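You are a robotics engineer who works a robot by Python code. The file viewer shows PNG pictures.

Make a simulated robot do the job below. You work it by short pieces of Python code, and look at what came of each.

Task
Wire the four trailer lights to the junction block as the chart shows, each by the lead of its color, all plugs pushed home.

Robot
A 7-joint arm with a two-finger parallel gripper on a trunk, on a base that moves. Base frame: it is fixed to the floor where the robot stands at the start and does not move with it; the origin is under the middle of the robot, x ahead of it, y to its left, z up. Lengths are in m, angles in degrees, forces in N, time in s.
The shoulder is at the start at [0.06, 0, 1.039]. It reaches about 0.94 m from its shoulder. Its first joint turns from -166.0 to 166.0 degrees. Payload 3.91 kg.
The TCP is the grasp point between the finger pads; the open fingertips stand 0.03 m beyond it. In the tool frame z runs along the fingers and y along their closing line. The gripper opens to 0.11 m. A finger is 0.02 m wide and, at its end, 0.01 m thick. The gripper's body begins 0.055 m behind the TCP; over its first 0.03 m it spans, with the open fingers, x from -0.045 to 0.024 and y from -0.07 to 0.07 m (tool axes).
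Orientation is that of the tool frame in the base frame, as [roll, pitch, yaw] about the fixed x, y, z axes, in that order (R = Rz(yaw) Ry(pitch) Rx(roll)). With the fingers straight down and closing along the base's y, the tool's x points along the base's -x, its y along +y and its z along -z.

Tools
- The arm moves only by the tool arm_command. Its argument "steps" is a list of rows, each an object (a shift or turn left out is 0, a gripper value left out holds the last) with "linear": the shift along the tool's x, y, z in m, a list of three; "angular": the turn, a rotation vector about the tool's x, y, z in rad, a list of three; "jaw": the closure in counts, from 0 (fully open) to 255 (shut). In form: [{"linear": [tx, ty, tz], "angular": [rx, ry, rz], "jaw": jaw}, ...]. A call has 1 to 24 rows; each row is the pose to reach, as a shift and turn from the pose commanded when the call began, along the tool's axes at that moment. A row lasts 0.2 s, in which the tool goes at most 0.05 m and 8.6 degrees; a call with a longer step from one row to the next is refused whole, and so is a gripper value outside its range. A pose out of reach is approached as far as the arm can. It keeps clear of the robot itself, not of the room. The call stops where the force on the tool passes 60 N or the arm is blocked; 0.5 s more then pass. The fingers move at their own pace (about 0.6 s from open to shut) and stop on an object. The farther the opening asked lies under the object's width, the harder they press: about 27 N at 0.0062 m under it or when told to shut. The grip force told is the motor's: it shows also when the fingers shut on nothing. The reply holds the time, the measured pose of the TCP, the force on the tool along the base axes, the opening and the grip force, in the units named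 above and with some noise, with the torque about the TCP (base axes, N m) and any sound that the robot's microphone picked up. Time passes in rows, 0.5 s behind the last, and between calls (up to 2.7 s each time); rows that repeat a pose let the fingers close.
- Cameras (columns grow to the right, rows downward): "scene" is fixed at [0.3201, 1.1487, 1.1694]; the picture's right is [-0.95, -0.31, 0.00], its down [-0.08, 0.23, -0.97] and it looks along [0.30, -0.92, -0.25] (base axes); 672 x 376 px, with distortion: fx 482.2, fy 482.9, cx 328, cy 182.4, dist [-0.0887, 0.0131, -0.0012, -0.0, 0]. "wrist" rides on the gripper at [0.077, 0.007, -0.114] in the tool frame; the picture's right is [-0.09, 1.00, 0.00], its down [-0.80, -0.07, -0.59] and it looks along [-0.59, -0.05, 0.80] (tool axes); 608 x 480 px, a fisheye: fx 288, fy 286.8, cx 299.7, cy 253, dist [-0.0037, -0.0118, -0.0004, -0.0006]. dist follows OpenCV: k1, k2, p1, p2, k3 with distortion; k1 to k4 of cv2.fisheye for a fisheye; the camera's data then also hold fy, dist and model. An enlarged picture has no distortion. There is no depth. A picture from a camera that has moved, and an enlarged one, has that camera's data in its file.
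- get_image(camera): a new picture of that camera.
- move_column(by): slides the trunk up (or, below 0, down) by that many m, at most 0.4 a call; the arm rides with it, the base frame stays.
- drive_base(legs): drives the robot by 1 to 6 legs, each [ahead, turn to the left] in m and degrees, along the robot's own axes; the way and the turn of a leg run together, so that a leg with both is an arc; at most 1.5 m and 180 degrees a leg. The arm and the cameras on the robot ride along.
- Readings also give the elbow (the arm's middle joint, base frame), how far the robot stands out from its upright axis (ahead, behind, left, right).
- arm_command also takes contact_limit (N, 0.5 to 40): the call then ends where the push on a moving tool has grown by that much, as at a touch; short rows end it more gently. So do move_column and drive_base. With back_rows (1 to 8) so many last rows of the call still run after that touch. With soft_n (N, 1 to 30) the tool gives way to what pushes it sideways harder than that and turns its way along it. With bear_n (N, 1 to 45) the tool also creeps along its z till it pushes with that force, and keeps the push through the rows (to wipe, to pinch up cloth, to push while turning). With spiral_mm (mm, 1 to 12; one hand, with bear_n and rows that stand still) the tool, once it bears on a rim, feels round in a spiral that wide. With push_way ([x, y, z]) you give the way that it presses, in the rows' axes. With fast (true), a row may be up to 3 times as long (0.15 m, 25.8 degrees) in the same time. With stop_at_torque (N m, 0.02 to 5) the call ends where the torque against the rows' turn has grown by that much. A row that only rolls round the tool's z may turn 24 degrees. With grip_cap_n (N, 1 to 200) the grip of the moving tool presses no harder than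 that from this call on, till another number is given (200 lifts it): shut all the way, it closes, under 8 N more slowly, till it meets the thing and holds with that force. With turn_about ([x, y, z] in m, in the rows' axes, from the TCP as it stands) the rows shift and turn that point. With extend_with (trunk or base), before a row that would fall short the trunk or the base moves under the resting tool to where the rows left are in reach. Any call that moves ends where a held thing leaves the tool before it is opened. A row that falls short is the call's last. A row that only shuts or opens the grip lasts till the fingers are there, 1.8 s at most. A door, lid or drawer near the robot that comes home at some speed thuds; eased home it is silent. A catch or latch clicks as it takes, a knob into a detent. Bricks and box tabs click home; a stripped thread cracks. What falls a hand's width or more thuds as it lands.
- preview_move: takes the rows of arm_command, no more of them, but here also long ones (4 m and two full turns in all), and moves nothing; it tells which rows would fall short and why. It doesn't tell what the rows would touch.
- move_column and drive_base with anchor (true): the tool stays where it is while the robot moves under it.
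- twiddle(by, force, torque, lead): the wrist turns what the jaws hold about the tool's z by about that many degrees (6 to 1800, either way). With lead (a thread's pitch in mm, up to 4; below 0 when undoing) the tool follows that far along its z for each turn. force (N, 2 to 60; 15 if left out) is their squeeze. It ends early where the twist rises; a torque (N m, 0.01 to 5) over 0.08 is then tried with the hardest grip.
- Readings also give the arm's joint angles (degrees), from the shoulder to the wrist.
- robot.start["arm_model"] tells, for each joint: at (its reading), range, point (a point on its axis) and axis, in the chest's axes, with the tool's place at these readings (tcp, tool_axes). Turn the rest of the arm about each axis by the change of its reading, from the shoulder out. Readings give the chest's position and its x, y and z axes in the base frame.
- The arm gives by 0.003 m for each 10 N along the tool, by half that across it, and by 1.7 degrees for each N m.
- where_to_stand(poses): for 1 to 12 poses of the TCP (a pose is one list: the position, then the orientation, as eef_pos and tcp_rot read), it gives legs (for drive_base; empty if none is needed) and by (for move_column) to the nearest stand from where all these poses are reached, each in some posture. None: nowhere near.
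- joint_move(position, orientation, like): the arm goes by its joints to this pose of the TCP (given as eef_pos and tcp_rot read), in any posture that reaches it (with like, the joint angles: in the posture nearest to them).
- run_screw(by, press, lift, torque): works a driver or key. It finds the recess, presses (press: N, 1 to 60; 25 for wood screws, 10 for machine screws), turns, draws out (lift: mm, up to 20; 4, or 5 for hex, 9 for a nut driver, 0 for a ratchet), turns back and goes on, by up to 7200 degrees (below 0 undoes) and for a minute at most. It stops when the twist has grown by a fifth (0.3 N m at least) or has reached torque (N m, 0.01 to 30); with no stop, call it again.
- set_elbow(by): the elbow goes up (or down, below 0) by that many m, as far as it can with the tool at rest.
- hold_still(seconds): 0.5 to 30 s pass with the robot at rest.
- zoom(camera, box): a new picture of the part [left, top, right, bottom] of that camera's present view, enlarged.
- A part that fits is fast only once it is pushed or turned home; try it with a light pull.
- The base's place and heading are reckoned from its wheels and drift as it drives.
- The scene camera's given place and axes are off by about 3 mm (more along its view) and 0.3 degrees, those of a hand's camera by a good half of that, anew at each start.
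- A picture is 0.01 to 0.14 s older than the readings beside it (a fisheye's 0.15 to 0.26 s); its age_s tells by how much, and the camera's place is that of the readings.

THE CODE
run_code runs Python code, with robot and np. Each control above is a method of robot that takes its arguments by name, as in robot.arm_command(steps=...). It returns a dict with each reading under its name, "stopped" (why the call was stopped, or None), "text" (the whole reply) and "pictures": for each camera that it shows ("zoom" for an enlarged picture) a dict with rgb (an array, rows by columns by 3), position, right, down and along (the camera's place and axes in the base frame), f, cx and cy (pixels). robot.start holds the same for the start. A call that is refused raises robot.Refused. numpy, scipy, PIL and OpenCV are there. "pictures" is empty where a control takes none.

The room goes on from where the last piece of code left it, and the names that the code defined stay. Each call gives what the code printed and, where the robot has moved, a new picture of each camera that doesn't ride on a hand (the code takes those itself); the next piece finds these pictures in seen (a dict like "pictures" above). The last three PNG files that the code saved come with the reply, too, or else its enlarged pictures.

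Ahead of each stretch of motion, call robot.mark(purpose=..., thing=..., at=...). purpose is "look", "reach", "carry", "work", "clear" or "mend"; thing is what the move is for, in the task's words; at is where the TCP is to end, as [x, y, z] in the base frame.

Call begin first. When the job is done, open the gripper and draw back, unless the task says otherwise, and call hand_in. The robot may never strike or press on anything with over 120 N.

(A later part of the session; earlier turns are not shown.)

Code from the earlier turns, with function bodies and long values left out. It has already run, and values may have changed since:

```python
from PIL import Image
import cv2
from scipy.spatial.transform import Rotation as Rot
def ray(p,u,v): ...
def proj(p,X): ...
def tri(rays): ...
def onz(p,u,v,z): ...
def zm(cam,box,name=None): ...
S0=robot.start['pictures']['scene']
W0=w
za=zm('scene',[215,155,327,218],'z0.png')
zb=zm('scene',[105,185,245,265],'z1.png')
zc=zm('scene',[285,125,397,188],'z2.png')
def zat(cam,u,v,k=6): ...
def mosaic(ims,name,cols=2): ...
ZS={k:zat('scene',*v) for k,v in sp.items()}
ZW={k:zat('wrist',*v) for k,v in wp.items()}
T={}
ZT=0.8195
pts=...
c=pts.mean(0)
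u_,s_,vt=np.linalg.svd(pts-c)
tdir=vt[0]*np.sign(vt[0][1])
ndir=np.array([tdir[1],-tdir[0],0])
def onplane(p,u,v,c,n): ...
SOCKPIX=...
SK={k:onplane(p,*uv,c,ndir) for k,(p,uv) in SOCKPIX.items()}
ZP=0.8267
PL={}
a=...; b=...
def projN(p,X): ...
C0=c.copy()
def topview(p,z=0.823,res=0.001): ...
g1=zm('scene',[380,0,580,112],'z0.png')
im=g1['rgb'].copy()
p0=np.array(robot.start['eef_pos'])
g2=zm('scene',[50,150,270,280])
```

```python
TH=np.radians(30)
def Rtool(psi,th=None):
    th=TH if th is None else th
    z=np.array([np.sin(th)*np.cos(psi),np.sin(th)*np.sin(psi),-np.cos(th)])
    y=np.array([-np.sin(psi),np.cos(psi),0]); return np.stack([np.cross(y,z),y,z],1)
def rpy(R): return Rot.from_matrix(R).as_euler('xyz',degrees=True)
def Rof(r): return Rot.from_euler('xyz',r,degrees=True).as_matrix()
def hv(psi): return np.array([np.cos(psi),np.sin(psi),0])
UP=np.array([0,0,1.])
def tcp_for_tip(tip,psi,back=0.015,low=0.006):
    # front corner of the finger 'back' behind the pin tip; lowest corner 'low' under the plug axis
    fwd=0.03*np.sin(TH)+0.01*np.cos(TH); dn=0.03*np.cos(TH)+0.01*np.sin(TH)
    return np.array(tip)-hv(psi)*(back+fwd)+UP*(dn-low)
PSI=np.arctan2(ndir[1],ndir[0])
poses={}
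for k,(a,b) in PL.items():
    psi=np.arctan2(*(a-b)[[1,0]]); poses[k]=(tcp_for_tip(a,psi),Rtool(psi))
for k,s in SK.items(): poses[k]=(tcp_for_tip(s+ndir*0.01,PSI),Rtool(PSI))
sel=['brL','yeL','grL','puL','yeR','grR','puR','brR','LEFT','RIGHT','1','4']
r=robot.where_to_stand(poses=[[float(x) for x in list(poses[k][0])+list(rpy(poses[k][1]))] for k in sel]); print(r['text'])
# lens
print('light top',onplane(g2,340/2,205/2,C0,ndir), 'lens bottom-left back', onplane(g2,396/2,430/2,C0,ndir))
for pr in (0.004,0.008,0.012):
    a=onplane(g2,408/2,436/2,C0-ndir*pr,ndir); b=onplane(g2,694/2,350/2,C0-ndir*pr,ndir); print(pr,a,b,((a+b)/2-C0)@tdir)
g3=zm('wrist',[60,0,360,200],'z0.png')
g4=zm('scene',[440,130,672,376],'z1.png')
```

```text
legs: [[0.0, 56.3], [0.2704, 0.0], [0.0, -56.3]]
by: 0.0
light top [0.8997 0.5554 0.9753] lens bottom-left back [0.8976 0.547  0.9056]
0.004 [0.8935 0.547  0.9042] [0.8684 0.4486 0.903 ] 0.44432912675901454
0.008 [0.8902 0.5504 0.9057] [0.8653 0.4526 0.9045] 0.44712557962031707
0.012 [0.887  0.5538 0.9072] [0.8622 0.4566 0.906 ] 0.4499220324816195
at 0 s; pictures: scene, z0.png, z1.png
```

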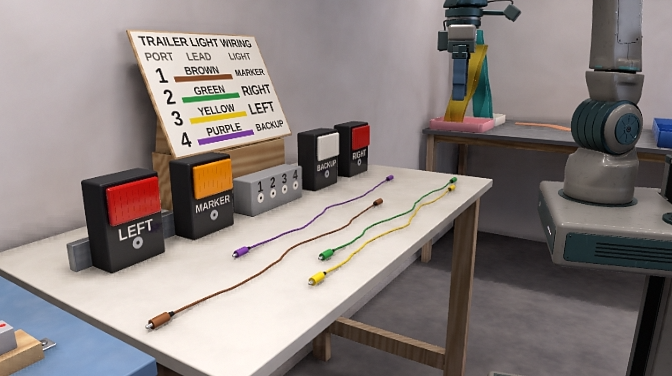

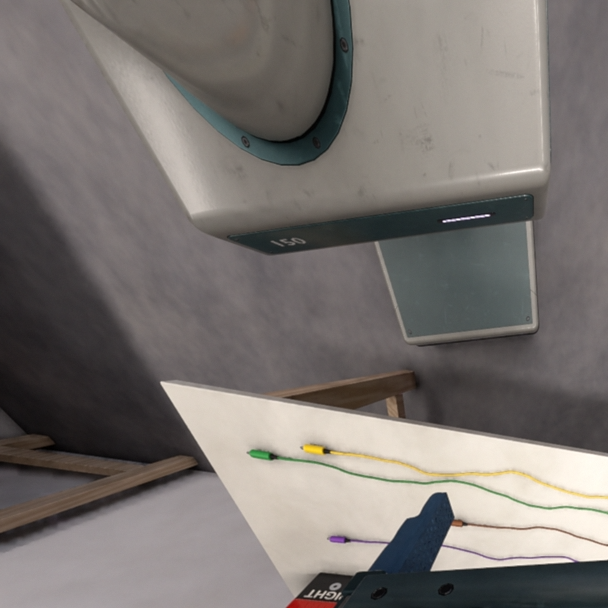

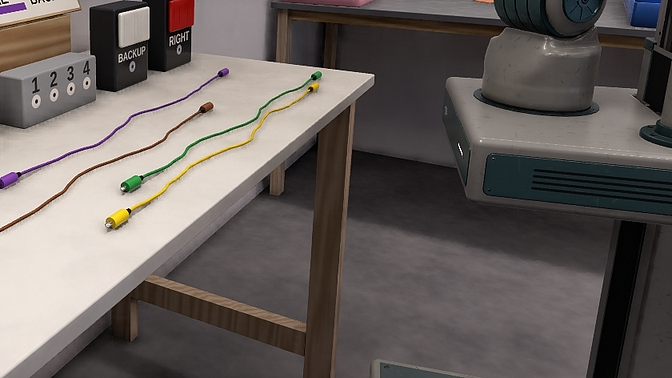

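```python
AM=robot.start['arm_model']
q0=np.radians(AM['at']); JP=np.array(AM['point']); JA=np.array(AM['axis']); JA/=np.linalg.norm(JA,axis=1)[:,None]
RNG=np.radians(AM['range']); TCP0=np.array(AM['tcp']); R0=np.array(AM['tool_axes']).T
def fk(q):
    R=np.eye(3);p=np.zeros(3);P=[];A=[]
    for i in range(7):
        P.append(R@JP[i]+p);A.append(R@JA[i])
        Ri=Rot.from_rotvec(JA[i]*(q[i]-q0[i])).as_matrix()
        p=R@(JP[i]-Ri@JP[i])+p; R=R@Ri
    return R@TCP0+p,R@R0,np.array(P),np.array(A)
def ik(q,p,R,it=30):
    q=q.copy()
    for _ in range(it):
        x,Rx,P,A=fk(q)
        e=np.r_[p-x,0.3*Rot.from_matrix(R@Rx.T).as_rotvec()]
        if np.linalg.norm(e)<1e-4: break
        J=np.r_[np.cross(A,x-P).T,0.3*A.T]
        m=np.abs(q-RNG.mean(1))/(np.diff(RNG,axis=1)[:,0]/2); Wt=np.diag(np.maximum(1-m**6,0.02))
        dq=Wt@J.T@np.linalg.solve(J@Wt@J.T+1e-4*np.eye(6),e)
        q=np.clip(q+dq*min(1,0.3/np.abs(dq).max()),RNG[:,0],RNG[:,1])
    return q,np.linalg.norm(e)
from scipy.spatial.transform import Slerp
def sim(bx,by,hd,order,zc=1.0395):
    Rb=Rot.from_euler('z',hd,degrees=True).as_matrix(); pb=np.array([bx,by,zc]); q=q0.copy()
    for k in order:
        p,R=poses[k]; p=Rb.T@(p-pb); R=Rb.T@R
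        x,Rx,_,_=fk(q); sl=Slerp([0,1],Rot.from_matrix([Rx,R])); w_=0
        for s in np.linspace(0,1,12)[1:]:
            q,e=ik(q,x+(p-x)*s+UP*0.06*np.sin(np.pi*s),sl(s).as_matrix()); w_=max(w_,e)
        print(k.ljust(7),np.round(np.degrees(q)),round(w_,4),'elbow z',round(fk(q)[2][3][2]+zc,2))
order=['puL','4','puR','BACKUP','brR','1','brL','MARKER','grL','2','grR','RIGHT','yeR','3','yeL','LEFT']
for b in [(0.15,0.225,0),(0.13,0.27,0),(0.13,0.27,64)]:
    print(b); sim(*b,order)
print('base corner',tri([ray(g3,538,330),ray(g4,375,372)]), [onz(g3,*uv,z) for z in (0.15,0.25) for uv in [(410,343),(538,330)]])
print('trunk corner',tri([ray(g3,193,217),ray(g4,446,80)]),tri([ray(g3,548,172),ray(g4,474,136)]))
print('leg',onz(S0,*(426,262),0),onz(g3,400,430,0.3), tri([ray(g3,415,373),ray(g4,355,100)]))
```

```text
(0.15, 0.225, 0)
puL     [   3.   41.   14.  108.   44.   27. -106.] 0.0001 elbow z 1.3
4       [ 16.  33.  -5. 115.  68.   6. -72.] 0.0001 elbow z 1.34
puR     [  0.  69. -67.  99.  60.  36.  19.] 0.0 elbow z 1.16
BACKUP  [ 24.  38. -18. 107.  73.  23. -87.] 0.0 elbow z 1.32
brR     [-42.  67. -74. 128.  61.  37.  36.] 0.0001 elbow z 1.18
1       [-16.  36. -24. 113.  65.   8. -48.] 0.0001 elbow z 1.33
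brL     [-34.  49.   1.  88.  45.  26. -78.] 0.0001 elbow z 1.26
MARKER  [-45.  48. -44. 102.  54.  19. -15.] 0.0 elbow z 1.27
grL     [  32.   36.   43.  138.   57.    5. -126.] 0.0001 elbow z 1.33
2       [ -4.  34. -15. 115.  65.   5. -56.] 0.0001 elbow z 1.33
grR     [ 19.  52. -55. 118.  75.  17. -18.] 0.0001 elbow z 1.26
RIGHT   [ 39.  51. -26.  83.  65.  42. -85.] 0.0 elbow z 1.25
yeR     [ 27.  34. -31. 133.  79.  -7. -27.] 0.0001 elbow z 1.34
3       [  23.   33.   11.  115.  108.   -6. -111.] 0.0001 elbow z 1.34
yeL     [   2.   31.   28.  136.  106.   10. -159.] 0.0001 elbow z 1.35
LEFT    [ -23.   53.   11.   74.  132.  -39. -104.] 0.0001 elbow z 1.24
(0.13, 0.27, 0)
puL     [   5.   42.   10.  104.   44.   32. -110.] 0.0001 elbow z 1.3
4       [ 14.  37. -13. 107.  64.  13. -69.] 0.0 elbow z 1.32
puR     [  7.  71. -66.  88.  56.  40.  24.] 0.0001 elbow z 1.15
BACKUP  [ 26.  43. -20.  97.  66.  27. -80.] 0.0 elbow z 1.29
brR     [-33.  66. -72. 122.  59.  36.  35.] 0.0001 elbow z 1.18
1       [-10.  38. -23. 108.  60.  11. -48.] 0.0 elbow z 1.32
brL     [-26.  48.   5.  90.  42.  26. -81.] 0.0 elbow z 1.26
MARKER  [-36.  47. -40. 100.  52.  18. -18.] 0.0 elbow z 1.28
grL     [  31.   33.   33.  135.   54.   14. -129.] 0.0001 elbow z 1.34
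2       [  1.  37. -15. 109.  58.   9. -53.] 0.0001 elbow z 1.32
grR     [ 21.  57. -56. 108.  66.  23.  -8.] 0.0001 elbow z 1.23
RIGHT   [ 43.  58. -23.  68.  58.  46. -76.] 0.0 elbow z 1.21
yeR     [ 14.  46. -51. 124.  73.  11. -15.] 0.0001 elbow z 1.28
3       [  9.  37. -12. 109.  60.  10. -61.] 0.0001 elbow z 1.32
yeL     [  22.   37.   42.  136.   65.    3. -128.] 0.0001 elbow z 1.33
LEFT    [-54.  66. -56.  75.  48.  37.  12.] 0.0001 elbow z 1.18
(0.13, 0.27, 64)
puL     [  39.   53.  -40.   97.   76.   63. -129.] 0.0001 elbow z 1.25
4       [ 56.  58. -56.  95.  90.  45. -75.] 0.0 elbow z 1.22
puR     [ 77.  84. -79.  70.  68.  54.  26.] 0.0 elbow z 1.07
BACKUP  [ 76.  62. -53.  82.  86.  52. -79.] 0.0 elbow z 1.2
brR     [ 37.  77. -78. 111.  67.  47.  29.] 0.0 elbow z 1.12
1       [ 41.  55. -53.  99.  85.  35. -61.] 0.0 elbow z 1.24
brL     [  19.   54.  -33.   88.   76.   48. -103.] 0.0 elbow z 1.24
MARKER  [ 25.  59. -57.  93.  76.  34. -36.] 0.0 elbow z 1.22
grL     [  40.   39.  -39.  128.   80.   54. -151.] 0.0 elbow z 1.32
2       [ 46.  55. -54.  99.  87.  38. -67.] 0.0 elbow z 1.24
grR     [ 84.  74. -72.  93.  76.  41.  -4.] 0.0 elbow z 1.13
RIGHT   [105.  76. -51.  41.  78.  64. -67.] 0.0001 elbow z 1.11
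yeR     [ 72.  67. -69. 112.  80.  34. -12.] 0.0 elbow z 1.18
3       [ 53.  54. -51.  97.  86.  38. -71.] 0.0 elbow z 1.24
yeL     [  31.   35.  -33.  131.   87.   45. -146.] 0.0 elbow z 1.33
LEFT    [ 15.  71. -63.  72.  62.  43.   1.] 0.0001 elbow z 1.15
base corner (array([0.2563, 0.2094, 0.5101]), [0.0004396005123260137, 0.00043960051232600254]) [array([ 0.2351, -0.2328,  0.15  ]), array([0.2392, 0.2167, 0.15  ]), array([ 0.2402, -0.1938,  0.25  ]), array([0.2438, 0.2147, 0.25  ])]
trunk corner (array([ 0.1636, -0.1207,  0.8738]), [0.00343820401553285, 0.0034382040155329107]) (array([0.1675, 0.2187, 0.8823]), [0.0006482030752708912, 0.000648203075270894])
leg [ 0.581  -1.5709  0.    ] [ 0.4827 -0.3057  0.3   ] (array([0.3075, 0.042 , 0.8683]), [0.006102629162031589, 0.006102629162031551])
at 0 s; pictures: none, as the robot has not moved
```

```python
def sim2(bx,by,hd,order,zc):
    Rb=Rot.from_euler('z',hd,degrees=True).as_matrix(); pb=np.array([bx,by,zc])
    out=[]
    for k in order:
        p,R=poses[k]; p=Rb.T@(p-pb); R=Rb.T@R
        wv=p-0.205*R[:,2]-[0.06,0,0]
        q=np.radians([-np.degrees(np.arctan2(wv[1],wv[0])),25,0,100,0,50,0])
        for _ in range(60):
            x,Rx,P,A=fk(q); e=np.r_[p-x,0.3*Rot.from_matrix(R@Rx.T).as_rotvec()]
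            J=np.r_[np.cross(A,x-P).T,0.3*A.T]; J[:,2]=0
            dq=J.T@np.linalg.solve(J@J.T+1e-4*np.eye(6),e); q=q+dq*min(1,0.15/np.abs(dq).max())
        print(k.ljust(7),np.round(np.degrees(q)),round(np.linalg.norm(e),4),'wrist dist',round(np.linalg.norm(wv),3))
for zc in (1.0395,0.89):
    print(zc); sim2(0.125,0.245,0,order,zc)
print(robot.preview_move(steps=[{'linear':[-0.2,0,0.1],'angular':[0,-0.5,0]}]))
```

```text
1.0395
puL     [  -6.   42.    0.  103.   53.   36. -114.] 0.0 wrist dist 0.515
4       [ 21.  36.   0. 108.  32.   7. -38.] 0.0 wrist dist 0.489
puR     [ 42.  48.   0.  91. -48.  36.  99.] 0.0 wrist dist 0.566
BACKUP  [ 38.  40.   0. 100.  44.  17. -64.] 0.0 wrist dist 0.529
brR     [ 16.  34.   0. 122. -57.  37. 137.] 0.0 wrist dist 0.42
1       [  5.  36.   0. 108. -38.   8.  45.] 0.0 wrist dist 0.492
brL     [-31.  50.   0.  85.  45.  29. -80.] 0.0 wrist dist 0.588
MARKER  [-11.  41.   0.  98. -44.  18.  64.] 0.0 wrist dist 0.537
grL     [  -2.   29.    0.  134.   79.   29. -146.] 0.0 wrist dist 0.355
2       [ 10.  36.   0. 109. -21.   6.  24.] 0.0 wrist dist 0.486
grR     [ 60.  38.   0. 112. -70.  22. 110.] 0.0 wrist dist 0.474
RIGHT   [ 54.  53.   0.  74.  34.  34. -65.] 0.0 wrist dist 0.63
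yeR     [ 53.  32.   0. 127. -88.  23. 135.] 0.0 wrist dist 0.392
3       [ 16.  36.   0. 109.   9.   5. -10.] 0.0 wrist dist 0.485
yeL     [ -18.   29.    0.  133.   92.   24. -144.] 0.0 wrist dist 0.359
LEFT    [-27.  55.   0.  70. -33.  36.  65.] 0.0 wrist dist 0.641
0.89
puL     [ -6.  28.   0.  99.  38.  49. -94.] 0.0 wrist dist 0.533
4       [ 21.  22.   0. 102.   8.  26. -13.] 0.0 wrist dist 0.517
puR     [ 42.  35.   0.  87. -36.  48.  82.] 0.0 wrist dist 0.582
BACKUP  [ 38.  28.   0.  94.  22.  33. -39.] 0.0 wrist dist 0.555
brR     [ 16.  16.   0. 118. -39.  52. 114.] 0.0 wrist dist 0.442
1       [  5.  23.   0. 102. -10.  26.  17.] 0.0 wrist dist 0.52
brL     [-31.  38.   0.  81.  30.  42. -62.] 0.0 wrist dist 0.604
MARKER  [-11.  29.   0.  92. -22.  34.  41.] 0.0 wrist dist 0.563
grL     [  -2.    8.    0.  129.   45.   41. -105.] 0.0 wrist dist 0.381
2       [ 10.  22.   0. 103.  -5.  25.   7.] 0.0 wrist dist 0.515
grR     [ 60.  23.   0. 107. -39.  34.  75.] 0.0 wrist dist 0.494
RIGHT   [ 54.  43.   0.  67.  25.  49. -52.] 0.0 wrist dist 0.652
yeR     [ 53.  13.   0. 123. -45.  33.  87.] 0.0 wrist dist 0.416
3       [ 16.  22.   0. 103.   2.  25.  -3.] 0.0 wrist dist 0.514
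yeL     [-18.   8.   0. 129.  47.  34. -94.] 0.0 wrist dist 0.385
LEFT    [-27.  45.   0.  63. -25.  51.  53.] 0.0 wrist dist 0.663
{'stopped': None, 'text': 'every row is in reach', 'every row is in reach': '', 'pictures': {}}
at 0 s; pictures: scene
```

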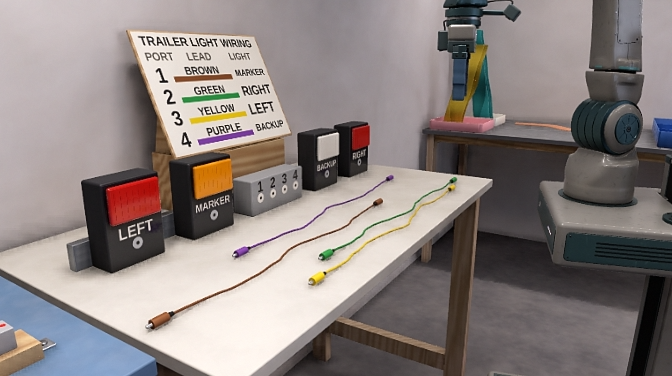

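```python
def camR(p):
    M=np.stack([p['right'],p['down'],p['along']],1); u,s,vt=np.linalg.svd(M); return u@vt
RCT=np.diag([-1,1,-1.])@camR(W0); PCT=np.array([0.077,0.0074,-0.114])
def toolpose(p):
    R=camR(p)@RCT.T; return np.array(p['position'])-R@PCT,R
def wimg(name=None):
    p=robot.get_image(camera='wrist')['pictures']['wrist']
    if name: Image.fromarray(p['rgb']).save(name)
    return p
def zpt(cam,X,half,ref=None):
    ref=ref or (S0 if cam=='scene' else wimg())
    u,v=proj(ref,X); hh=half*376/672 if cam=='scene' else half
    W,H=(672,376) if cam=='scene' else (608,480)
    u=min(max(u,half),W-half); v=min(max(v,hh),H-hh)
    return zm(cam,[u-half,v-hh,u+half,v+hh])
def draw(p,pts,col=(255,0,0),im=None,r=2):
    im=p['rgb'].copy() if im is None else im
    for X in pts:
        u,v=proj(p,X)
        if abs(u)<5000 and abs(v)<5000: cv2.circle(im,(int(round(u*16)),int(round(v*16))),int(r*16),col,-1,cv2.LINE_AA,4)
    return im
P,R=toolpose(W0); print(P)
fp=[P+R@np.array([x,y,0.03]) for x in(-0.01,0.01) for y in (-0.055,0.055)]
fa=zpt('wrist',P+R@[0,-0.055,0.025],35); fb=zpt('wrist',P+R@[0,0.055,0.025],35)
mosaic([draw(fa,fp),draw(fb,fp)],'m0.png')
print([proj(fa,x) for x in fp[0::2]],[proj(fb,x) for x in fp[1::2]],fa['f'],fb['f'])
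fs=zpt('scene',P+R@[0,0,0.015],45)
fp2=[P+R@np.array([x,y,0.03]) for x in(-0.01,0.01) for y in (-0.055,0.065)]
Image.fromarray(draw(fs,fp2)).save('z0.png'); print([proj(fs,x) for x in fp2],fs['f'])
```

```text
[0.3671 0.1872 1.1317]
[array([381.7075, 388.9068]), array([307.0194, 161.8545])] [array([247.4409, 404.7375]), array([277.7429, 165.6582])] 2142.5 2101.5
[array([303.8115, 232.5925]), array([273.7918, 264.6292]), array([377.7817, 234.1278]), array([357.1331, 266.5867])] 3463.0
at 0 s; pictures: m0.png, z0.png
```

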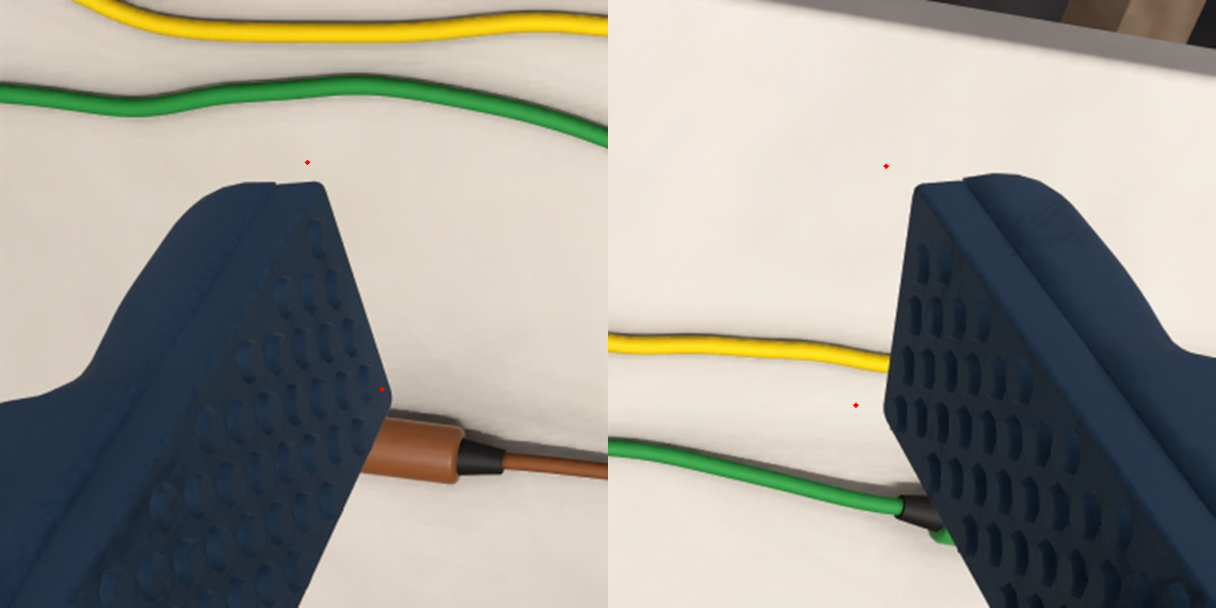

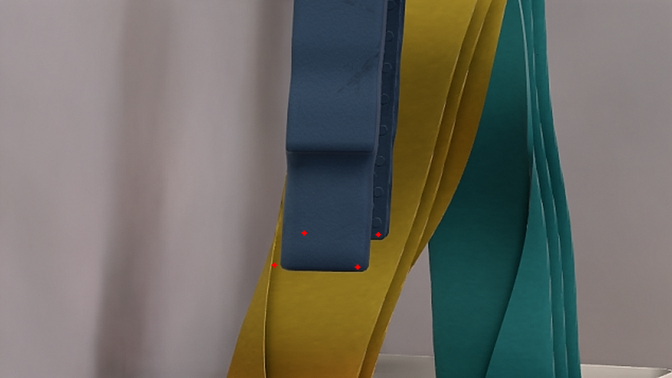

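```python
FING=[(fa,(392.5,400),(-0.01,-0.055,0.03)),(fa,(321.5,181),(0.01,-0.055,0.03)),(fb,(275,420),(-0.01,0.055,0.03)),(fb,(308.5,185),(0.01,0.055,0.03))]
robot.mark(purpose='reach',thing='purple lead, left plug',at=[float(x) for x in poses['puL'][0]])
r=robot.drive_base(legs=[[0.04,72],[0.21,0],[0.04,-72]]); print(r['text'])
if r['stopped'] is None:
    r=robot.move_column(by=-0.15); print(r['text'])
W1=wimg('w0.png'); print(toolpose(W1))
```

```text
t: 8.0
eef_pos: [0.4895, 0.4327, 1.1307]
tcp_rot: [180.0, 0.0, 179.7]
ft_force: [-0.4, 0.0, 0.1]
torque: [-0.01, 0.04, -0.01]
gripper_width: 0.1101
grip_force: 0.1
joint angles: [-32.0, -3.0, -0.6, 113.1, 0.0, 69.9, 31.4]
elbow: [0.1973, 0.254, 1.4237]
trunk travel left (down, up): [-0.484, 0.126]
robot x, y, heading: [0.1204, 0.248, -0.3]
stands out: [0.42, 0.253, 0.258, 0.258]
chest position: [0.1196, 0.2477, 1.0389]
chest axes: [[1.0, -0.0057, 0.0001], [0.0057, 1.0, -0.0001], [-0.0001, 0.0001, 1.0]]
t: 10.4
eef_pos: [0.4888, 0.432, 0.9818]
tcp_rot: [180.0, 0.0, 179.7]
ft_force: [-0.2, -0.6, -0.1]
torque: [0.04, 0.0, 0.03]
gripper_width: 0.1101
grip_force: 0.0
joint angles: [-32.3, -3.0, -1.0, 113.0, -0.1, 70.0, 31.4]
elbow: [0.1986, 0.2558, 1.2692]
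trunk travel left (down, up): [-0.334, 0.276]
robot x, y, heading: [0.1204, 0.248, -0.3]
stands out: [0.421, 0.253, 0.258, 0.258]
chest position: [0.1212, 0.2466, 0.8889]
chest axes: [[1.0, -0.0056, 0.0], [0.0056, 1.0, -0.0001], [0.0, 0.0001, 1.0]]
(array([0.4881, 0.4319, 0.9823]), array([[-1.    ,  0.0074, -0.0007],
       [ 0.0074,  1.    , -0.0003],
       [ 0.0007, -0.0003, -1.    ]]))
at 10 s; pictures: scene, w0.png
```

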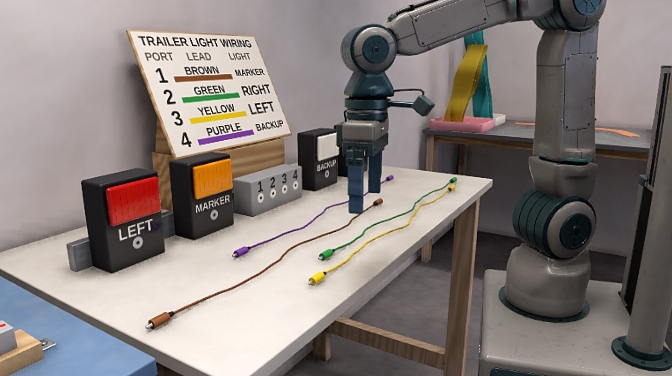

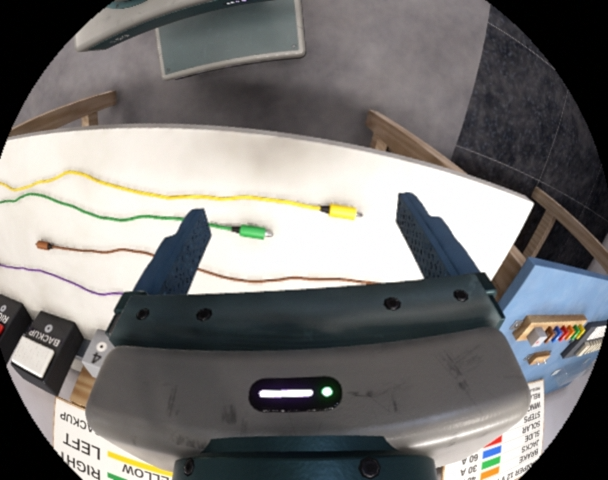

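```python
P1,R1=toolpose(W1)
a1=zpt('wrist',sum(PL['yeL'])/2,40); a2=zpt('wrist',sum(PL['grL'])/2,40); a3=zpt('wrist',sum(PL['brR'])/2,30)
a4=zpt('wrist',SK['4'],25); a5=zpt('wrist',SK['BACKUP'],25); a6=zpt('wrist',SK['RIGHT'],20)
allp=[x for v in PL.values() for x in v]+list(SK.values())
mosaic([draw(a,allp) for a in (a1,a2,a3,a4,a5,a6)],'m0.png',3)
fs1=zpt('scene',P1+R1@[0,0,0.015],60)
fp3=[P1+R1@np.array([x,y,0.03]) for x in(-0.01,0.01) for y in (-0.055,0.065)]
Image.fromarray(draw(fs1,fp3)).save('z0.png'); print([proj(fs1,x) for x in fp3],fs1['f'])
for i in range(3): print(toolpose(wimg())[0])
```

```text
[array([347.554 , 185.5455]), array([239.1999, 300.5171]), array([412.1249, 191.0246]), array([312.9877, 307.8577])] 2689.8
[0.4881 0.4319 0.9823]
[0.4881 0.4319 0.9823]
[0.4881 0.4319 0.9823]
at 10 s; pictures: m0.png, z0.png
```

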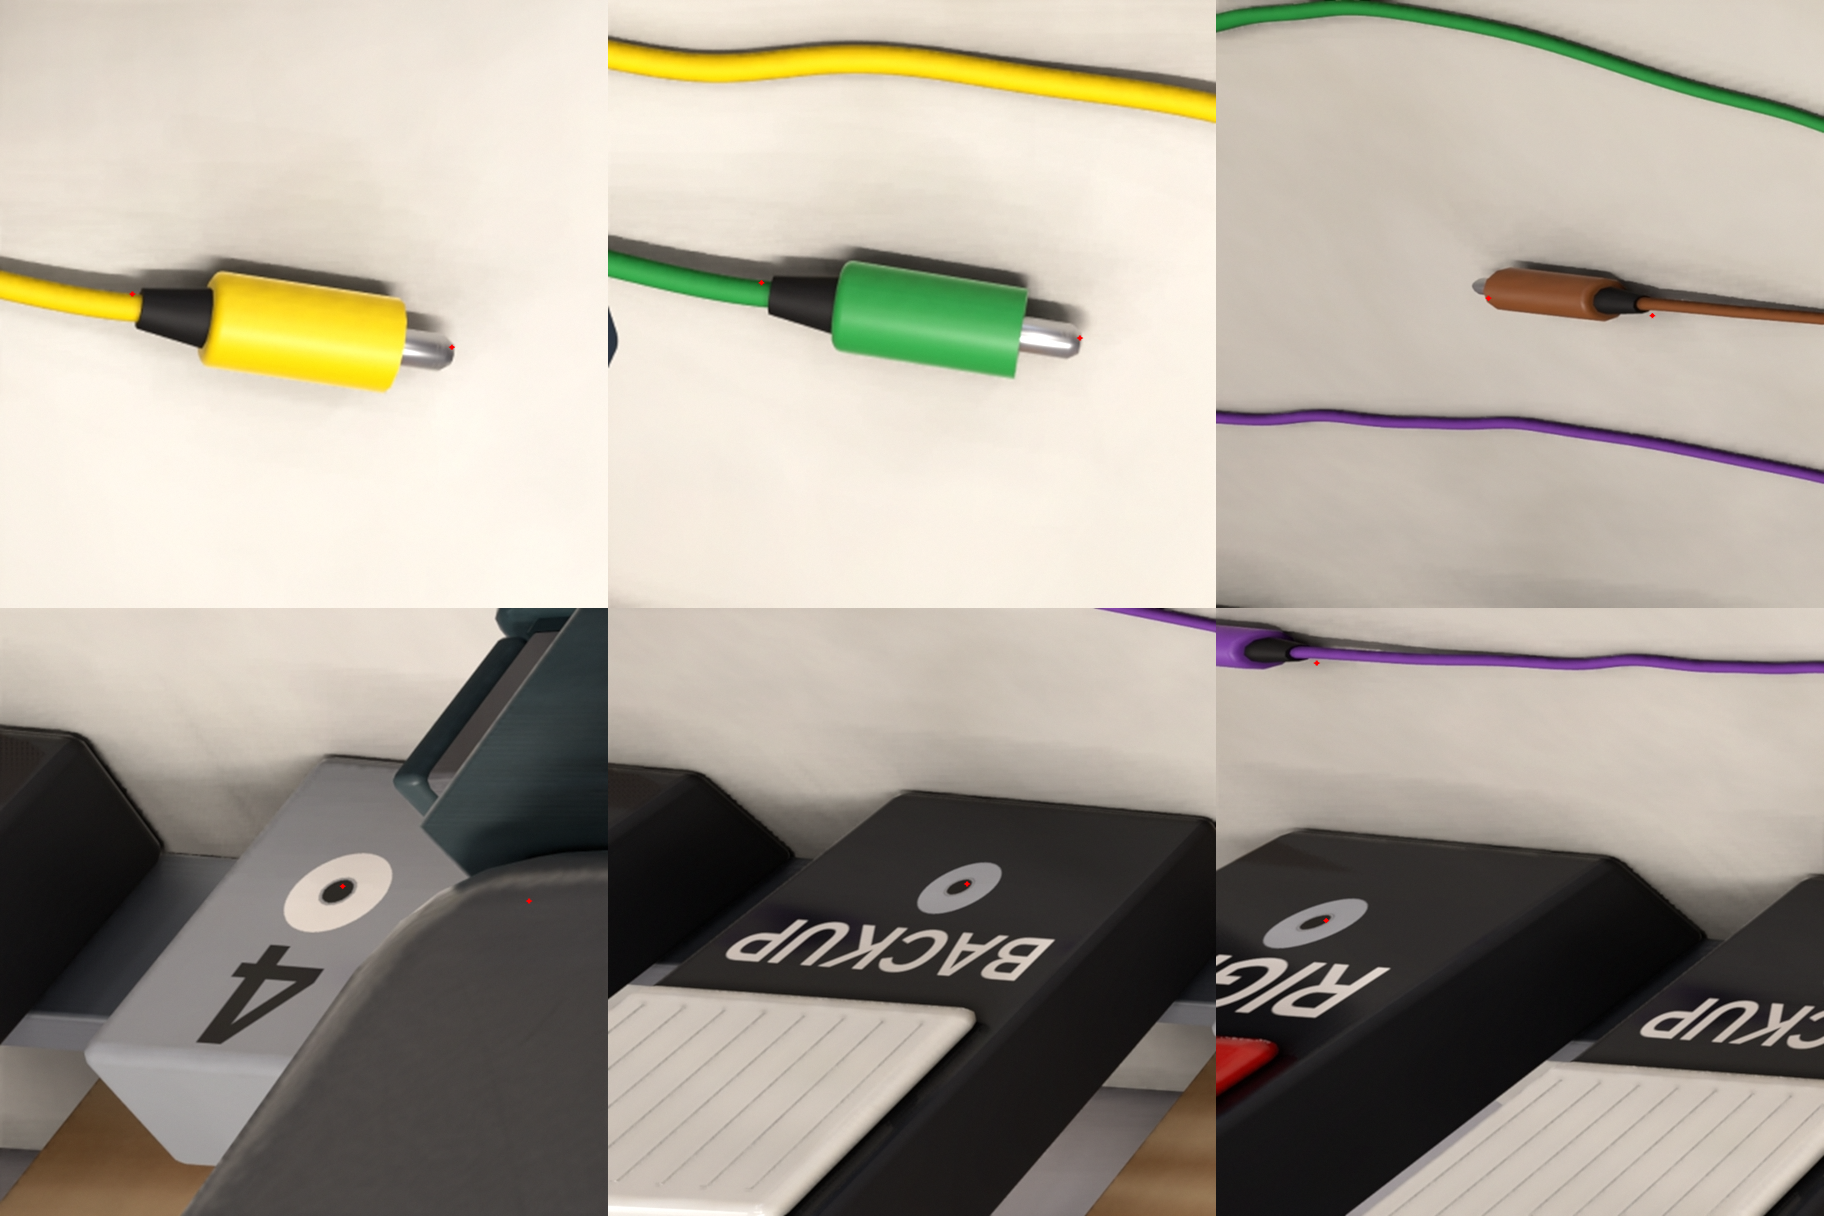

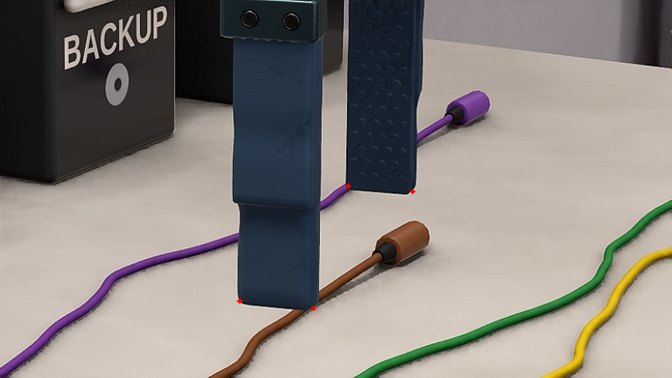

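```python
from scipy.optimize import least_squares
OBS=[] # (pic, stop or 'S', name or fixed spec, uv, sigma in rad)
def ob(p,stop,name,uv,s=1.0): OBS.append(({k:v for k,v in p.items() if k!='rgb'},stop,name,uv,s*(0.0005 if stop=='S' else 0.0012)))
for k,(p,uv) in SOCKPIX.items(): ob(p,'S',k,uv,0.6)
for k,tip,boot in [('brL',(273,224),(442,136)),('yeL',(289,214),(387,151)),('grL',(296,208),(384,159)),('puL',(290,210),(392,162))]:
    ob(ZS[k],'S',k+'t',tip,2); ob(ZS[k],'S',k+'b',boot,2)
ob(ZS['yeR'],'S','yeRb',(311,225));ob(ZS['yeR'],'S','grRb',(323,177));ob(ZS['puR'],'S','puRb',(321,200));ob(ZS['brR'],'S','brRb',(308,205))
for z_,n,uv in [('brL','brLt',(314,295)),('brL','brLb',(248,286)),('yeL','yeLt',(310,331)),('yeL','yeLb',(208,316)),('yeR','yeRt',(401,334)),('yeR','yeRb',(489,347)),('yeR','grRt',(249,348)),('yeR','grRb',(336,362)),('puR','puRt',(319,297)),('puR','puRb',(412,306)),('brR','brRb',(387,317)),('puR','RIGHT',(351,485))]: ob(ZW[z_],0,n,uv)
for p,n,uv in [(a1,'yeLt',(453,353)),(a1,'yeLb',(139,308)),(a2,'grLt',(472,342)),(a2,'grLb',(163,295)),(a3,'brRt',(258,286)),(a3,'brRb',(426,303)),(a4,'4',(338,284)),(a5,'BACKUP',(351.5,279.5)),(a6,'RIGHT',(99.5,314.5))]: ob(p,1,n,uv)
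for p,uv,x in FING: ob(p,0,('tool',x),uv,3)
for uv,x in [((348,188.5),(-0.01,-0.055,0.03)),((411,194),(0.01,-0.055,0.03)),((240.5,301.5),(-0.01,0.063,0.03)),((314,309),(0.01,0.063,0.03))]: ob(fs1,'S',('hand',1,P1+R1@np.array(x)),uv,2)
for uv,x in [((388,240),(0.01,-0.055,0.03)),((281,269),(-0.01,0.063,0.03)),((365,271),(0.01,0.063,0.03))]: ob(fs,'S',('hand',0,P+R@np.array(x)),uv,2)
SN=list(SK); PN=[k+e for k in PL for e in 'tb']
EXTRA=[]
def rv(v): return Rot.from_rotvec(v).as_matrix()
def BA(verbose=True):
    global CAL,SKB,PLB,NB,TB,CB,PSIB,ZPB
    stops=sorted({o[1] for o in OBS if o[1]!='S'})
    pre=[]
    for p,st,n,uv,s in OBS:
        o,d=ray(p,*uv); Rc=camR(p); pre.append((o,Rc,Rc.T@d,st,n,s))
    def unpack(x):
        d=dict(wr=x[0:3],wt=x[3:6],sr=x[6:9],st=x[9:12],dr=x[12:15],psi=x[15],off=x[16],zs=x[17],zp=x[18]); i=19
        n=hv(d['psi']); t=np.cross(UP,n); pts={}
        for k in SN: X=C0+n*d['off']+t*x[i]; X[2]=d['zs']; pts[k]=X; i+=1
        for k in PN: pts[k]=np.array([x[i],x[i+1],d['zp']]); i+=2
        d['stop']={}
        for s in stops: d['stop'][s]=x[i:i+6]; i+=6
        d['pts']=pts; return d
    x0=np.r_[np.zeros(15),PSI,0,0.858,ZP,[(SK[k]-C0)@tdir for k in SN],np.ravel([PL[k[:-1]]['tb'.index(k[-1])][:2] for k in PN]),np.zeros(6*len(stops))]
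    def res(x):
        d=unpack(x); out=[]; Rw=rv(d['wr']); Rs=rv(d['sr']); Rd=rv([0,0,d['dr'][2]]); td=np.r_[d['dr'][:2],0]
        RS={s:rv(v[3:]) for s,v in d['stop'].items()}
        for o,Rc,dc,st,n,s in pre:
            if st=='S': o2=o+d['st']; d2=Rs@Rc@dc
            elif isinstance(n,tuple) and n[0]=='tool':
                o2=PCT+RCT@d['wt']; d2=RCT@Rw@dc
            else:
                o2=o+Rc@d['wt']+d['stop'][st][:3]; d2=RS[st]@Rc@Rw@dc
                if st==0: o2=Rd@o2+td; d2=Rd@d2
            if isinstance(n,tuple):
                if n[0]=='tool': X=np.array(n[1])
                else: X=Rd@n[2]+td if n[1]==0 else n[2]
            else: X=d['pts'][n]
            e=X-o2; out.append((e/np.linalg.norm(e)-d2)/s)
        out+= [d['wr']/0.003,d['wt']/0.002,d['sr']/0.005,d['st']/0.005,d['dr']/[0.005,0.005,0.01]]
        for s in stops: out.append(d['stop'][s]/np.r_[[0.0004]*3,[0.001]*3])
        for f in EXTRA: out.append(np.atleast_1d(f(d)))
        return np.concatenate(out)
    sol=least_squares(res,x0,x_scale=0.001,loss='soft_l1',f_scale=2)
    CAL=unpack(sol.x); SKB={k:CAL['pts'][k] for k in SN}; PLB={k:(CAL['pts'][k+'t'],CAL['pts'][k+'b']) for k in PL}
    PSIB=CAL['psi']; NB=hv(PSIB); TB=np.cross(UP,NB); CB=C0+NB*CAL['off']; ZPB=CAL['zp']
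    if verbose:
        sd=np.sqrt(np.diag(np.linalg.pinv(sol.jac.T@sol.jac)))
        print({k:v for k,v in CAL.items() if k not in('pts','stop')},'sd',sd[15:19]); print('stops',CAL['stop'])
        rr=np.linalg.norm(res(sol.x)[:3*len(pre)].reshape(-1,3),axis=1)
        print('rms',np.sqrt((rr**2).mean()),'big',[(OBS[i][1],OBS[i][2],round(rr[i],1)) for i in np.where(rr>2)[0]])
        for k in SN: print(k,SKB[k],round((SKB[k]-CB)@TB,4))
BA()
for k,(a,b) in PLB.items(): print(k,a,round(np.linalg.norm(a-b),4),np.degrees(np.arctan2(*(a-b)[[1,0]])))
def fix(p,cam):
    q=dict(p); Rc=camR(p)
    if cam=='wrist': q['position']=p['position']+Rc@CAL['wt']; Rn=Rc@rv(CAL['wr'])
    else: q['position']=p['position']+CAL['st']; Rn=rv(CAL['sr'])@Rc
    q['right'],q['down'],q['along']=Rn.T; return q
q=fix(a2,'wrist'); a,b=PLB['grL']; ax=(a-b)/np.linalg.norm(a-b); lat=np.cross(UP,ax)
for n,uv in [('front1',(419,289)),('front2',(407,378)),('rear1',(236,261)),('rear2',(226,350)),('pin1',(440,320.5)),('pin2',(436,354.5))]:
    o,d=ray(q,*uv); nn=np.cross(d,ax); nn/=np.linalg.norm(nn); X=onz(q,*uv,ZPB); print(n,'along',round((X-a)@ax,4),'radius',round((o-a)@nn,4))
```

```text
{'wr': array([-0.0007,  0.0012, -0.0014]), 'wt': array([-0.0017, -0.0014,  0.001 ]), 'sr': array([-0.0002, -0.0015, -0.0009]), 'st': array([-0.0001,  0.0007,  0.0008]), 'dr': array([-0.0034,  0.0022, -0.0015]), 'psi': np.float64(-0.2499762298476909), 'off': np.float64(-0.001389988827000536), 'zs': np.float64(0.8598393292866061), 'zp': np.float64(0.8270021010830396)} sd [0.0033 0.0022 0.0013 0.0009]
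stops {0: array([-0.0001, -0.    , -0.    ,  0.0002,  0.0001,  0.    ]), 1: array([ 0.0001,  0.    ,  0.0001, -0.0002, -0.0003,  0.0002])}
rms 0.44185205537418726 big []
1 [0.8004 0.1707 0.8598] 0.1075
2 [0.7889 0.1257 0.8598] 0.061
3 [0.7776 0.0815 0.8598] 0.0154
4 [0.7661 0.0364 0.8598] -0.0311
LEFT [0.8844 0.4998 0.8598] 0.4471
MARKER [0.8375 0.316  0.8598] 0.2575
BACKUP [ 0.7288 -0.1096  0.8598] -0.1818
RIGHT [ 0.6816 -0.2944  0.8598] -0.3725
brL [0.7264 0.6861 0.827 ] 0.0478 74.50942836425087
yeL [0.5637 0.492  0.827 ] 0.0471 75.51870174405288
grL [0.5804 0.3927 0.827 ] 0.047 74.15135024788309
puL [0.7343 0.4291 0.827 ] 0.0462 74.98167686634507
yeR [ 0.3838 -0.2026  0.827 ] 0.0482 -103.92454716286801
grR [ 0.3838 -0.2973  0.827 ] 0.0471 -105.4725139076249
puR [ 0.5699 -0.2689  0.827 ] 0.048 -101.75417115436254
brR [ 0.5495 -0.0096  0.827 ] 0.0484 -103.53679365411473
front1 along -0.0091 radius -0.007
front2 along -0.0091 radius 0.0067
rear1 along -0.0365 radius -0.0069
rear2 along -0.037 radius 0.0066
pin1 along -0.0053 radius -0.0028
pin2 along -0.0052 radius 0.0025
at 10 s; pictures: none, as the robot has not moved
```

```python
def jawc(w_): return int(round(255*(1-w_/0.11)))
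def here(): return toolpose(wimg())
def bez(cp,u):
    cp=np.array(cp,float)
    while len(cp)>1: cp=cp[:-1]*(1-u)+cp[1:]*u
    return cp[0]
def sst(x,a=0,b=1):
    x=np.clip((x-a)/(b-a),0,1); return x*x*(3-2*x)
def mkrows(P,R,seq):
    rows=[]
    for p,Rr,j in seq:
        row={'linear':[float(x) for x in R.T@(p-P)],'angular':[float(x) for x in Rot.from_matrix(R.T@Rr).as_rotvec()]}
        if j is not None: row['jaw']=int(j)
        rows.append(row)
    return rows
def plan(P,R,cps,Rg,jaw=None,jaw_at=0.0,rot=(0.0,1.0),step=0.036,astep=7.5,nmin=3):
    cp=[P]+list(cps); rvv=Rot.from_matrix(R.T@Rg).as_rotvec()
    us=np.linspace(0,1,300); ps=np.array([bez(cp,u) for u in us]); fr=sst(us,*rot)
    cost=np.r_[0,np.cumsum(np.hypot(np.linalg.norm(np.diff(ps,axis=0),axis=1)/step,np.diff(fr)*np.degrees(np.linalg.norm(rvv))/astep))]
    n=int(min(24,max(nmin,np.ceil(cost[-1]*1.25+1))))
    tt=(np.arange(n)+0.5)/n; v=np.minimum(1,np.minimum(tt,1-tt)/0.25); s=np.cumsum(v)/v.sum()
    uu=np.interp(s*cost[-1],cost,us)
    return [(bez(cp,u),R@rv(rvv*sst(u,*rot)),jaw if (jaw is not None and u>=jaw_at) else None) for u in uu]
def brief(r):
    print({k:r[k] for k in r if k not in('text','pictures','chest axes','stands out','robot x, y, heading','trunk travel left (down, up)')})
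def go(cps,Rg,kw={},**k):
    P,R=here(); seq=plan(P,R,cps,Rg,**k)
    r=robot.arm_command(steps=mkrows(P,R,seq),**kw); brief(r)
    P2,R2=here(); print('rows',len(seq),'err mm',(P2-cps[-1])*1000,'deg',np.degrees(Rot.from_matrix(R2@Rg.T).as_rotvec()))
    return r
def L(x): return [float(v) for v in x]
BACK,LOW=0.0145,0.0063
def grasp_pose(a,b):
    psi=np.arctan2(*(a-b)[[1,0]]); tip=(a+b)/2+hv(psi)*0.0235
    return tcp_for_tip(tip,psi,BACK,LOW),Rtool(psi)
G,RG=grasp_pose(*PLB['puL'])
robot.mark(purpose='reach',thing='purple lead, left plug',at=L(G))
P,R=here()
H=G+UP*0.035
r=go([P*0.5+H*0.5+UP*0.05,H+UP*0.07,H],RG,jaw=jawc(0.04),rot=(0,0.9))
W2=wimg('w0.png')
b1=zpt('wrist',sum(PLB['puL'])/2,50); Image.fromarray(draw(fix(b1,'wrist'),PLB['puL'])).save('z0.png')
```

```text
{'stopped': None, 't': 14.7, 'eef_pos': [0.7245, 0.3935, 0.8857], 'tcp_rot': [179.7, 30.0, -105.4], 'ft_force': [-0.1, -0.6, -0.2], 'torque': [-0.01, 0.0, 0.01], 'gripper_width': 0.0399, 'grip_force': 0.0, 'joint angles': [-2.4, 26.4, 4.1, 95.0, 33.7, 52.6, -88.6], 'elbow': [0.3853, 0.2553, 1.2124], "joints allow a turn about the tool's z of": [280.0, -150.0], 'chest position': [0.1211, 0.2466, 0.8888]}
rows 19 err mm [0.2409 1.1229 0.1177] deg [-0.0078  0.3756 -0.1407]
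at 15 s; pictures: scene, w0.png, z0.png
```

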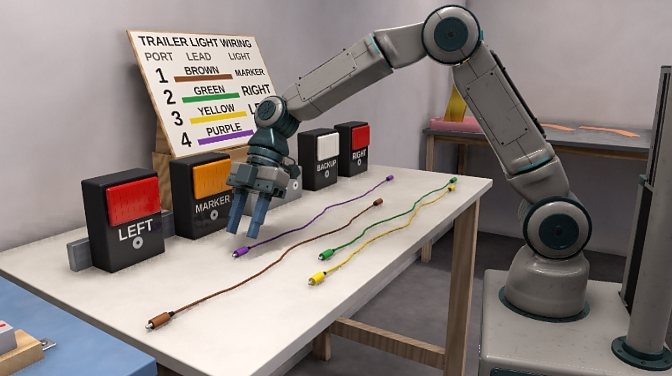

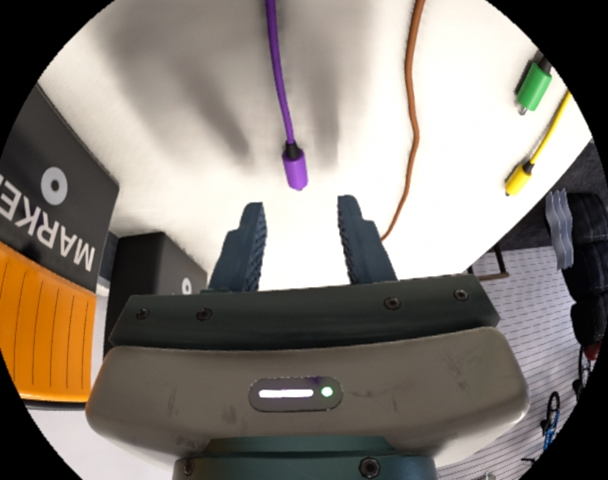

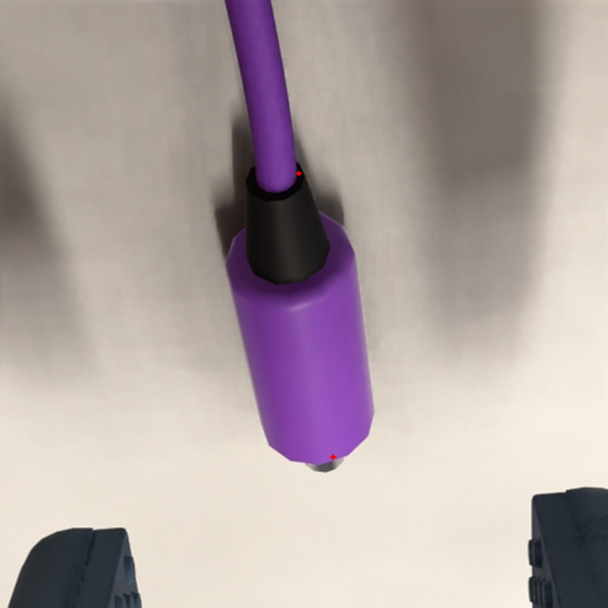

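```python
from scipy.spatial import ConvexHull
from scipy import ndimage as ndi
def cmask(rgb,col):
    hsv=cv2.cvtColor(rgb,cv2.COLOR_RGB2HSV).astype(int); h,s,v=hsv[...,0],hsv[...,1],hsv[...,2]
    if col=='pu': return (h>125)&(h<155)&(s>70)&(v>55)
    if col=='gr': return (h>50)&(h<85)&(s>80)&(v>45)
    if col=='ye': return (h>19)&(h<36)&(s>110)&(v>80)
    if col=='br': return (h>3)&(h<16)&(s>95)&(v>50)
def ringpts(c,ax,r,n=36):
    e1=np.cross(UP,ax); e1/=np.linalg.norm(e1); e2=np.cross(ax,e1); a=np.linspace(0,2*np.pi,n,endpoint=False)
    return c+r*(np.outer(np.cos(a),e1)+np.outer(np.sin(a),e2))
RB=0.0069
def barrel(tip,ax): return np.r_[ringpts(tip-ax*0.009,ax,RB),ringpts(tip-ax*0.036,ax,RB),ringpts(tip-ax*0.037,ax,RB-0.001)]
def axof(psi,el): return hv(psi)*np.cos(el)+UP*np.sin(el)
def hulld(q,X,E):
    eq=ConvexHull(projN(q,X)).equations; return (E@eq[:,:2].T+eq[:,2]).max(1)
def edges(q,col,tip,ax,darkok=False):
    m=cmask(q['rgb'],col).astype(np.uint8); cen=tip-ax*0.023
    sc=q['f']/((cen-q['position'])@q['along']); k=max(3,int(sc*0.0055))|1
    mo=cv2.morphologyEx(m,cv2.MORPH_OPEN,cv2.getStructuringElement(cv2.MORPH_ELLIPSE,(k,k)))
    n,lab,st,ce=cv2.connectedComponentsWithStats(mo); i=1+np.argmin(np.linalg.norm(ce[1:]-proj(q,cen),axis=1))
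    mm=(m>0)&(cv2.dilate((lab==i).astype(np.uint8),np.ones((5,5),np.uint8))>0); mm=ndi.binary_fill_holes(mm)
    b=mm&(cv2.erode((mm|(m>0)).astype(np.uint8),cv2.getStructuringElement(cv2.MORPH_CROSS,(3,3)))==0)
    if not darkok:
        dark=((q['rgb'].max(2)<75)&(m==0)).astype(np.uint8); b&=cv2.dilate(dark,np.ones((9,9),np.uint8))==0
    return np.argwhere(b)[:,::-1].astype(float),sc
def drawplug(q,tip,ax,E=None,im=None):
    im=q['rgb'].copy() if im is None else im
    if E is not None: im[E[:,1].astype(int),E[:,0].astype(int)]=(0,255,255)
    for X in (barrel(tip,ax),np.r_[ringpts(tip-ax*0.037,ax,0.0043),ringpts(tip-ax*0.047,ax,0.0028)],ringpts(tip-ax*0.047,ax,0.0028),np.r_[ringpts(tip,ax,0.0012),ringpts(tip-ax*0.002,ax,0.0026),ringpts(tip-ax*0.009,ax,0.0026)]):
        uv=projN(q,X); h=uv[ConvexHull(uv).vertices]; cv2.polylines(im,[np.round(h*16).astype(np.int32)],True,(255,0,0),1,cv2.LINE_AA,4)
    return im
def fit_table(q,col,tip,psi):
    E,sc=edges(q,col,tip,hv(psi))
    f=lambda x:(hulld(q,barrel(np.array([x[0],x[1],ZPB])+hv(x[2])*0.023,hv(x[2])),E)+0.5)/sc*1000
    c_=tip-hv(psi)*0.023
    s=least_squares(f,[c_[0],c_[1],psi],x_scale=[.001,.001,.03],loss='soft_l1',f_scale=0.5)
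    s=least_squares(f,s.x,x_scale=[.001,.001,.03],loss='cauchy',f_scale=0.15)
    tip=np.array([s.x[0],s.x[1],ZPB])+hv(s.x[2])*0.023
    print('fit tip',tip,'psi',np.degrees(s.x[2]),'med res',np.median(np.abs(f(s.x))),np.median(f(s.x)))
    return tip,s.x[2],drawplug(q,tip,hv(s.x[2]),E)
def fit_ring(p,cam,X,R0=0.0125):
    # rectify on the face plane, fit the circle of the bright ring, give its centre as a pixel of p
    q=fix(p,cam); g=np.arange(-0.022,0.022,0.0001)
    XX=X[None,None]-g[:,None,None]*UP-g[None,:,None]*TB
    uv=projN(q,XX).astype(np.float32); im=cv2.remap(p['rgb'],uv[...,0],uv[...,1],cv2.INTER_CUBIC)
    gr=cv2.GaussianBlur(im.astype(np.float32).min(2),(0,0),1.5); c_=np.array([220.,220.]); an=np.linspace(0,2*np.pi,180,endpoint=False); dr=np.stack([np.cos(an),np.sin(an)],1); r0=R0*1e4
    for wd in (45,20,8):
        rs=np.arange(r0-wd,r0+wd,0.5); pp=c_+rs[None,:,None]*dr[:,None]
        pr=ndi.map_coordinates(gr,[pp[...,1],pp[...,0]],order=1,mode='nearest'); gd=-np.gradient(pr,axis=1); j=gd.argmax(1); st=gd.max(1)
        ok=st>0.45*np.percentile(st,85); E=pp[np.arange(180),j][ok]
        s=least_squares(lambda x:np.linalg.norm(E-x[:2],axis=1)-x[2],np.r_[c_,r0],loss='soft_l1',f_scale=1); s=least_squares(lambda x:np.linalg.norm(E-x[:2],axis=1)-x[2],s.x,loss='cauchy',f_scale=1); c_=s.x[:2]; r0=s.x[2]
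    Xc=X-(c_[1]-220)*1e-4*UP-(c_[0]-220)*1e-4*TB
    for e in E: cv2.circle(im,(int(e[0]),int(e[1])),1,(255,0,0),-1)
    cv2.circle(im,(int(round(c_[0])),int(round(c_[1]))),2,(0,255,0),-1)
    return proj(q,Xc),Xc,r0*1e-4,im
a,b=PLB['puL']; tip,psi,im=fit_table(fix(b1,'wrist'),'pu',a,np.arctan2(*(a-b)[[1,0]])); Image.fromarray(im).save('z0.png')
b2=zpt('wrist',SKB['MARKER'],35); b3=zpt('wrist',sum(PLB['grL'])/2,45); b4=zpt('wrist',sum(PLB['yeL'])/2,35)
uv,Xc,r0,imr=fit_ring(b2,'wrist',SKB['MARKER']); print(uv,Xc-SKB['MARKER'],r0)
allp=[x for v in PLB.values() for x in v]+list(SKB.values())
mosaic([imr]+[draw(fix(x,'wrist'),allp) for x in (b3,b4)],'m0.png',3)
P2,R2=here(); fs2=zpt('scene',P2+R2@[0,0,0.035],56)
fp4=[P2+R2@np.array([x,y,0.03]) for x in(-0.01,0.01) for y in (-0.02,0.02)]
Image.fromarray(cv2.resize(drawplug(fix(fs2,'scene'),tip,hv(psi),im=draw(fix(fs2,'scene'),fp4,r=1)),None,fx=2,fy=2,interpolation=cv2.INTER_CUBIC)).save('z1.png'); print([proj(fix(fs2,'scene'),x) for x in fp4])
```

```text
fit tip [0.7356 0.4295 0.827 ] psi 76.5859125591308 med res 0.12871012307571567 -0.11507977574115118
[366.5793 350.7899] [-0.0003 -0.0012  0.0015] 0.010576269180309704
[array([277.5932, 158.6551]), array([373.782 , 182.5224]), array([318.4459, 172.5519]), array([413.8137, 196.3062])]
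at 15 s; pictures: z0.png, m0.png, z1.png
```

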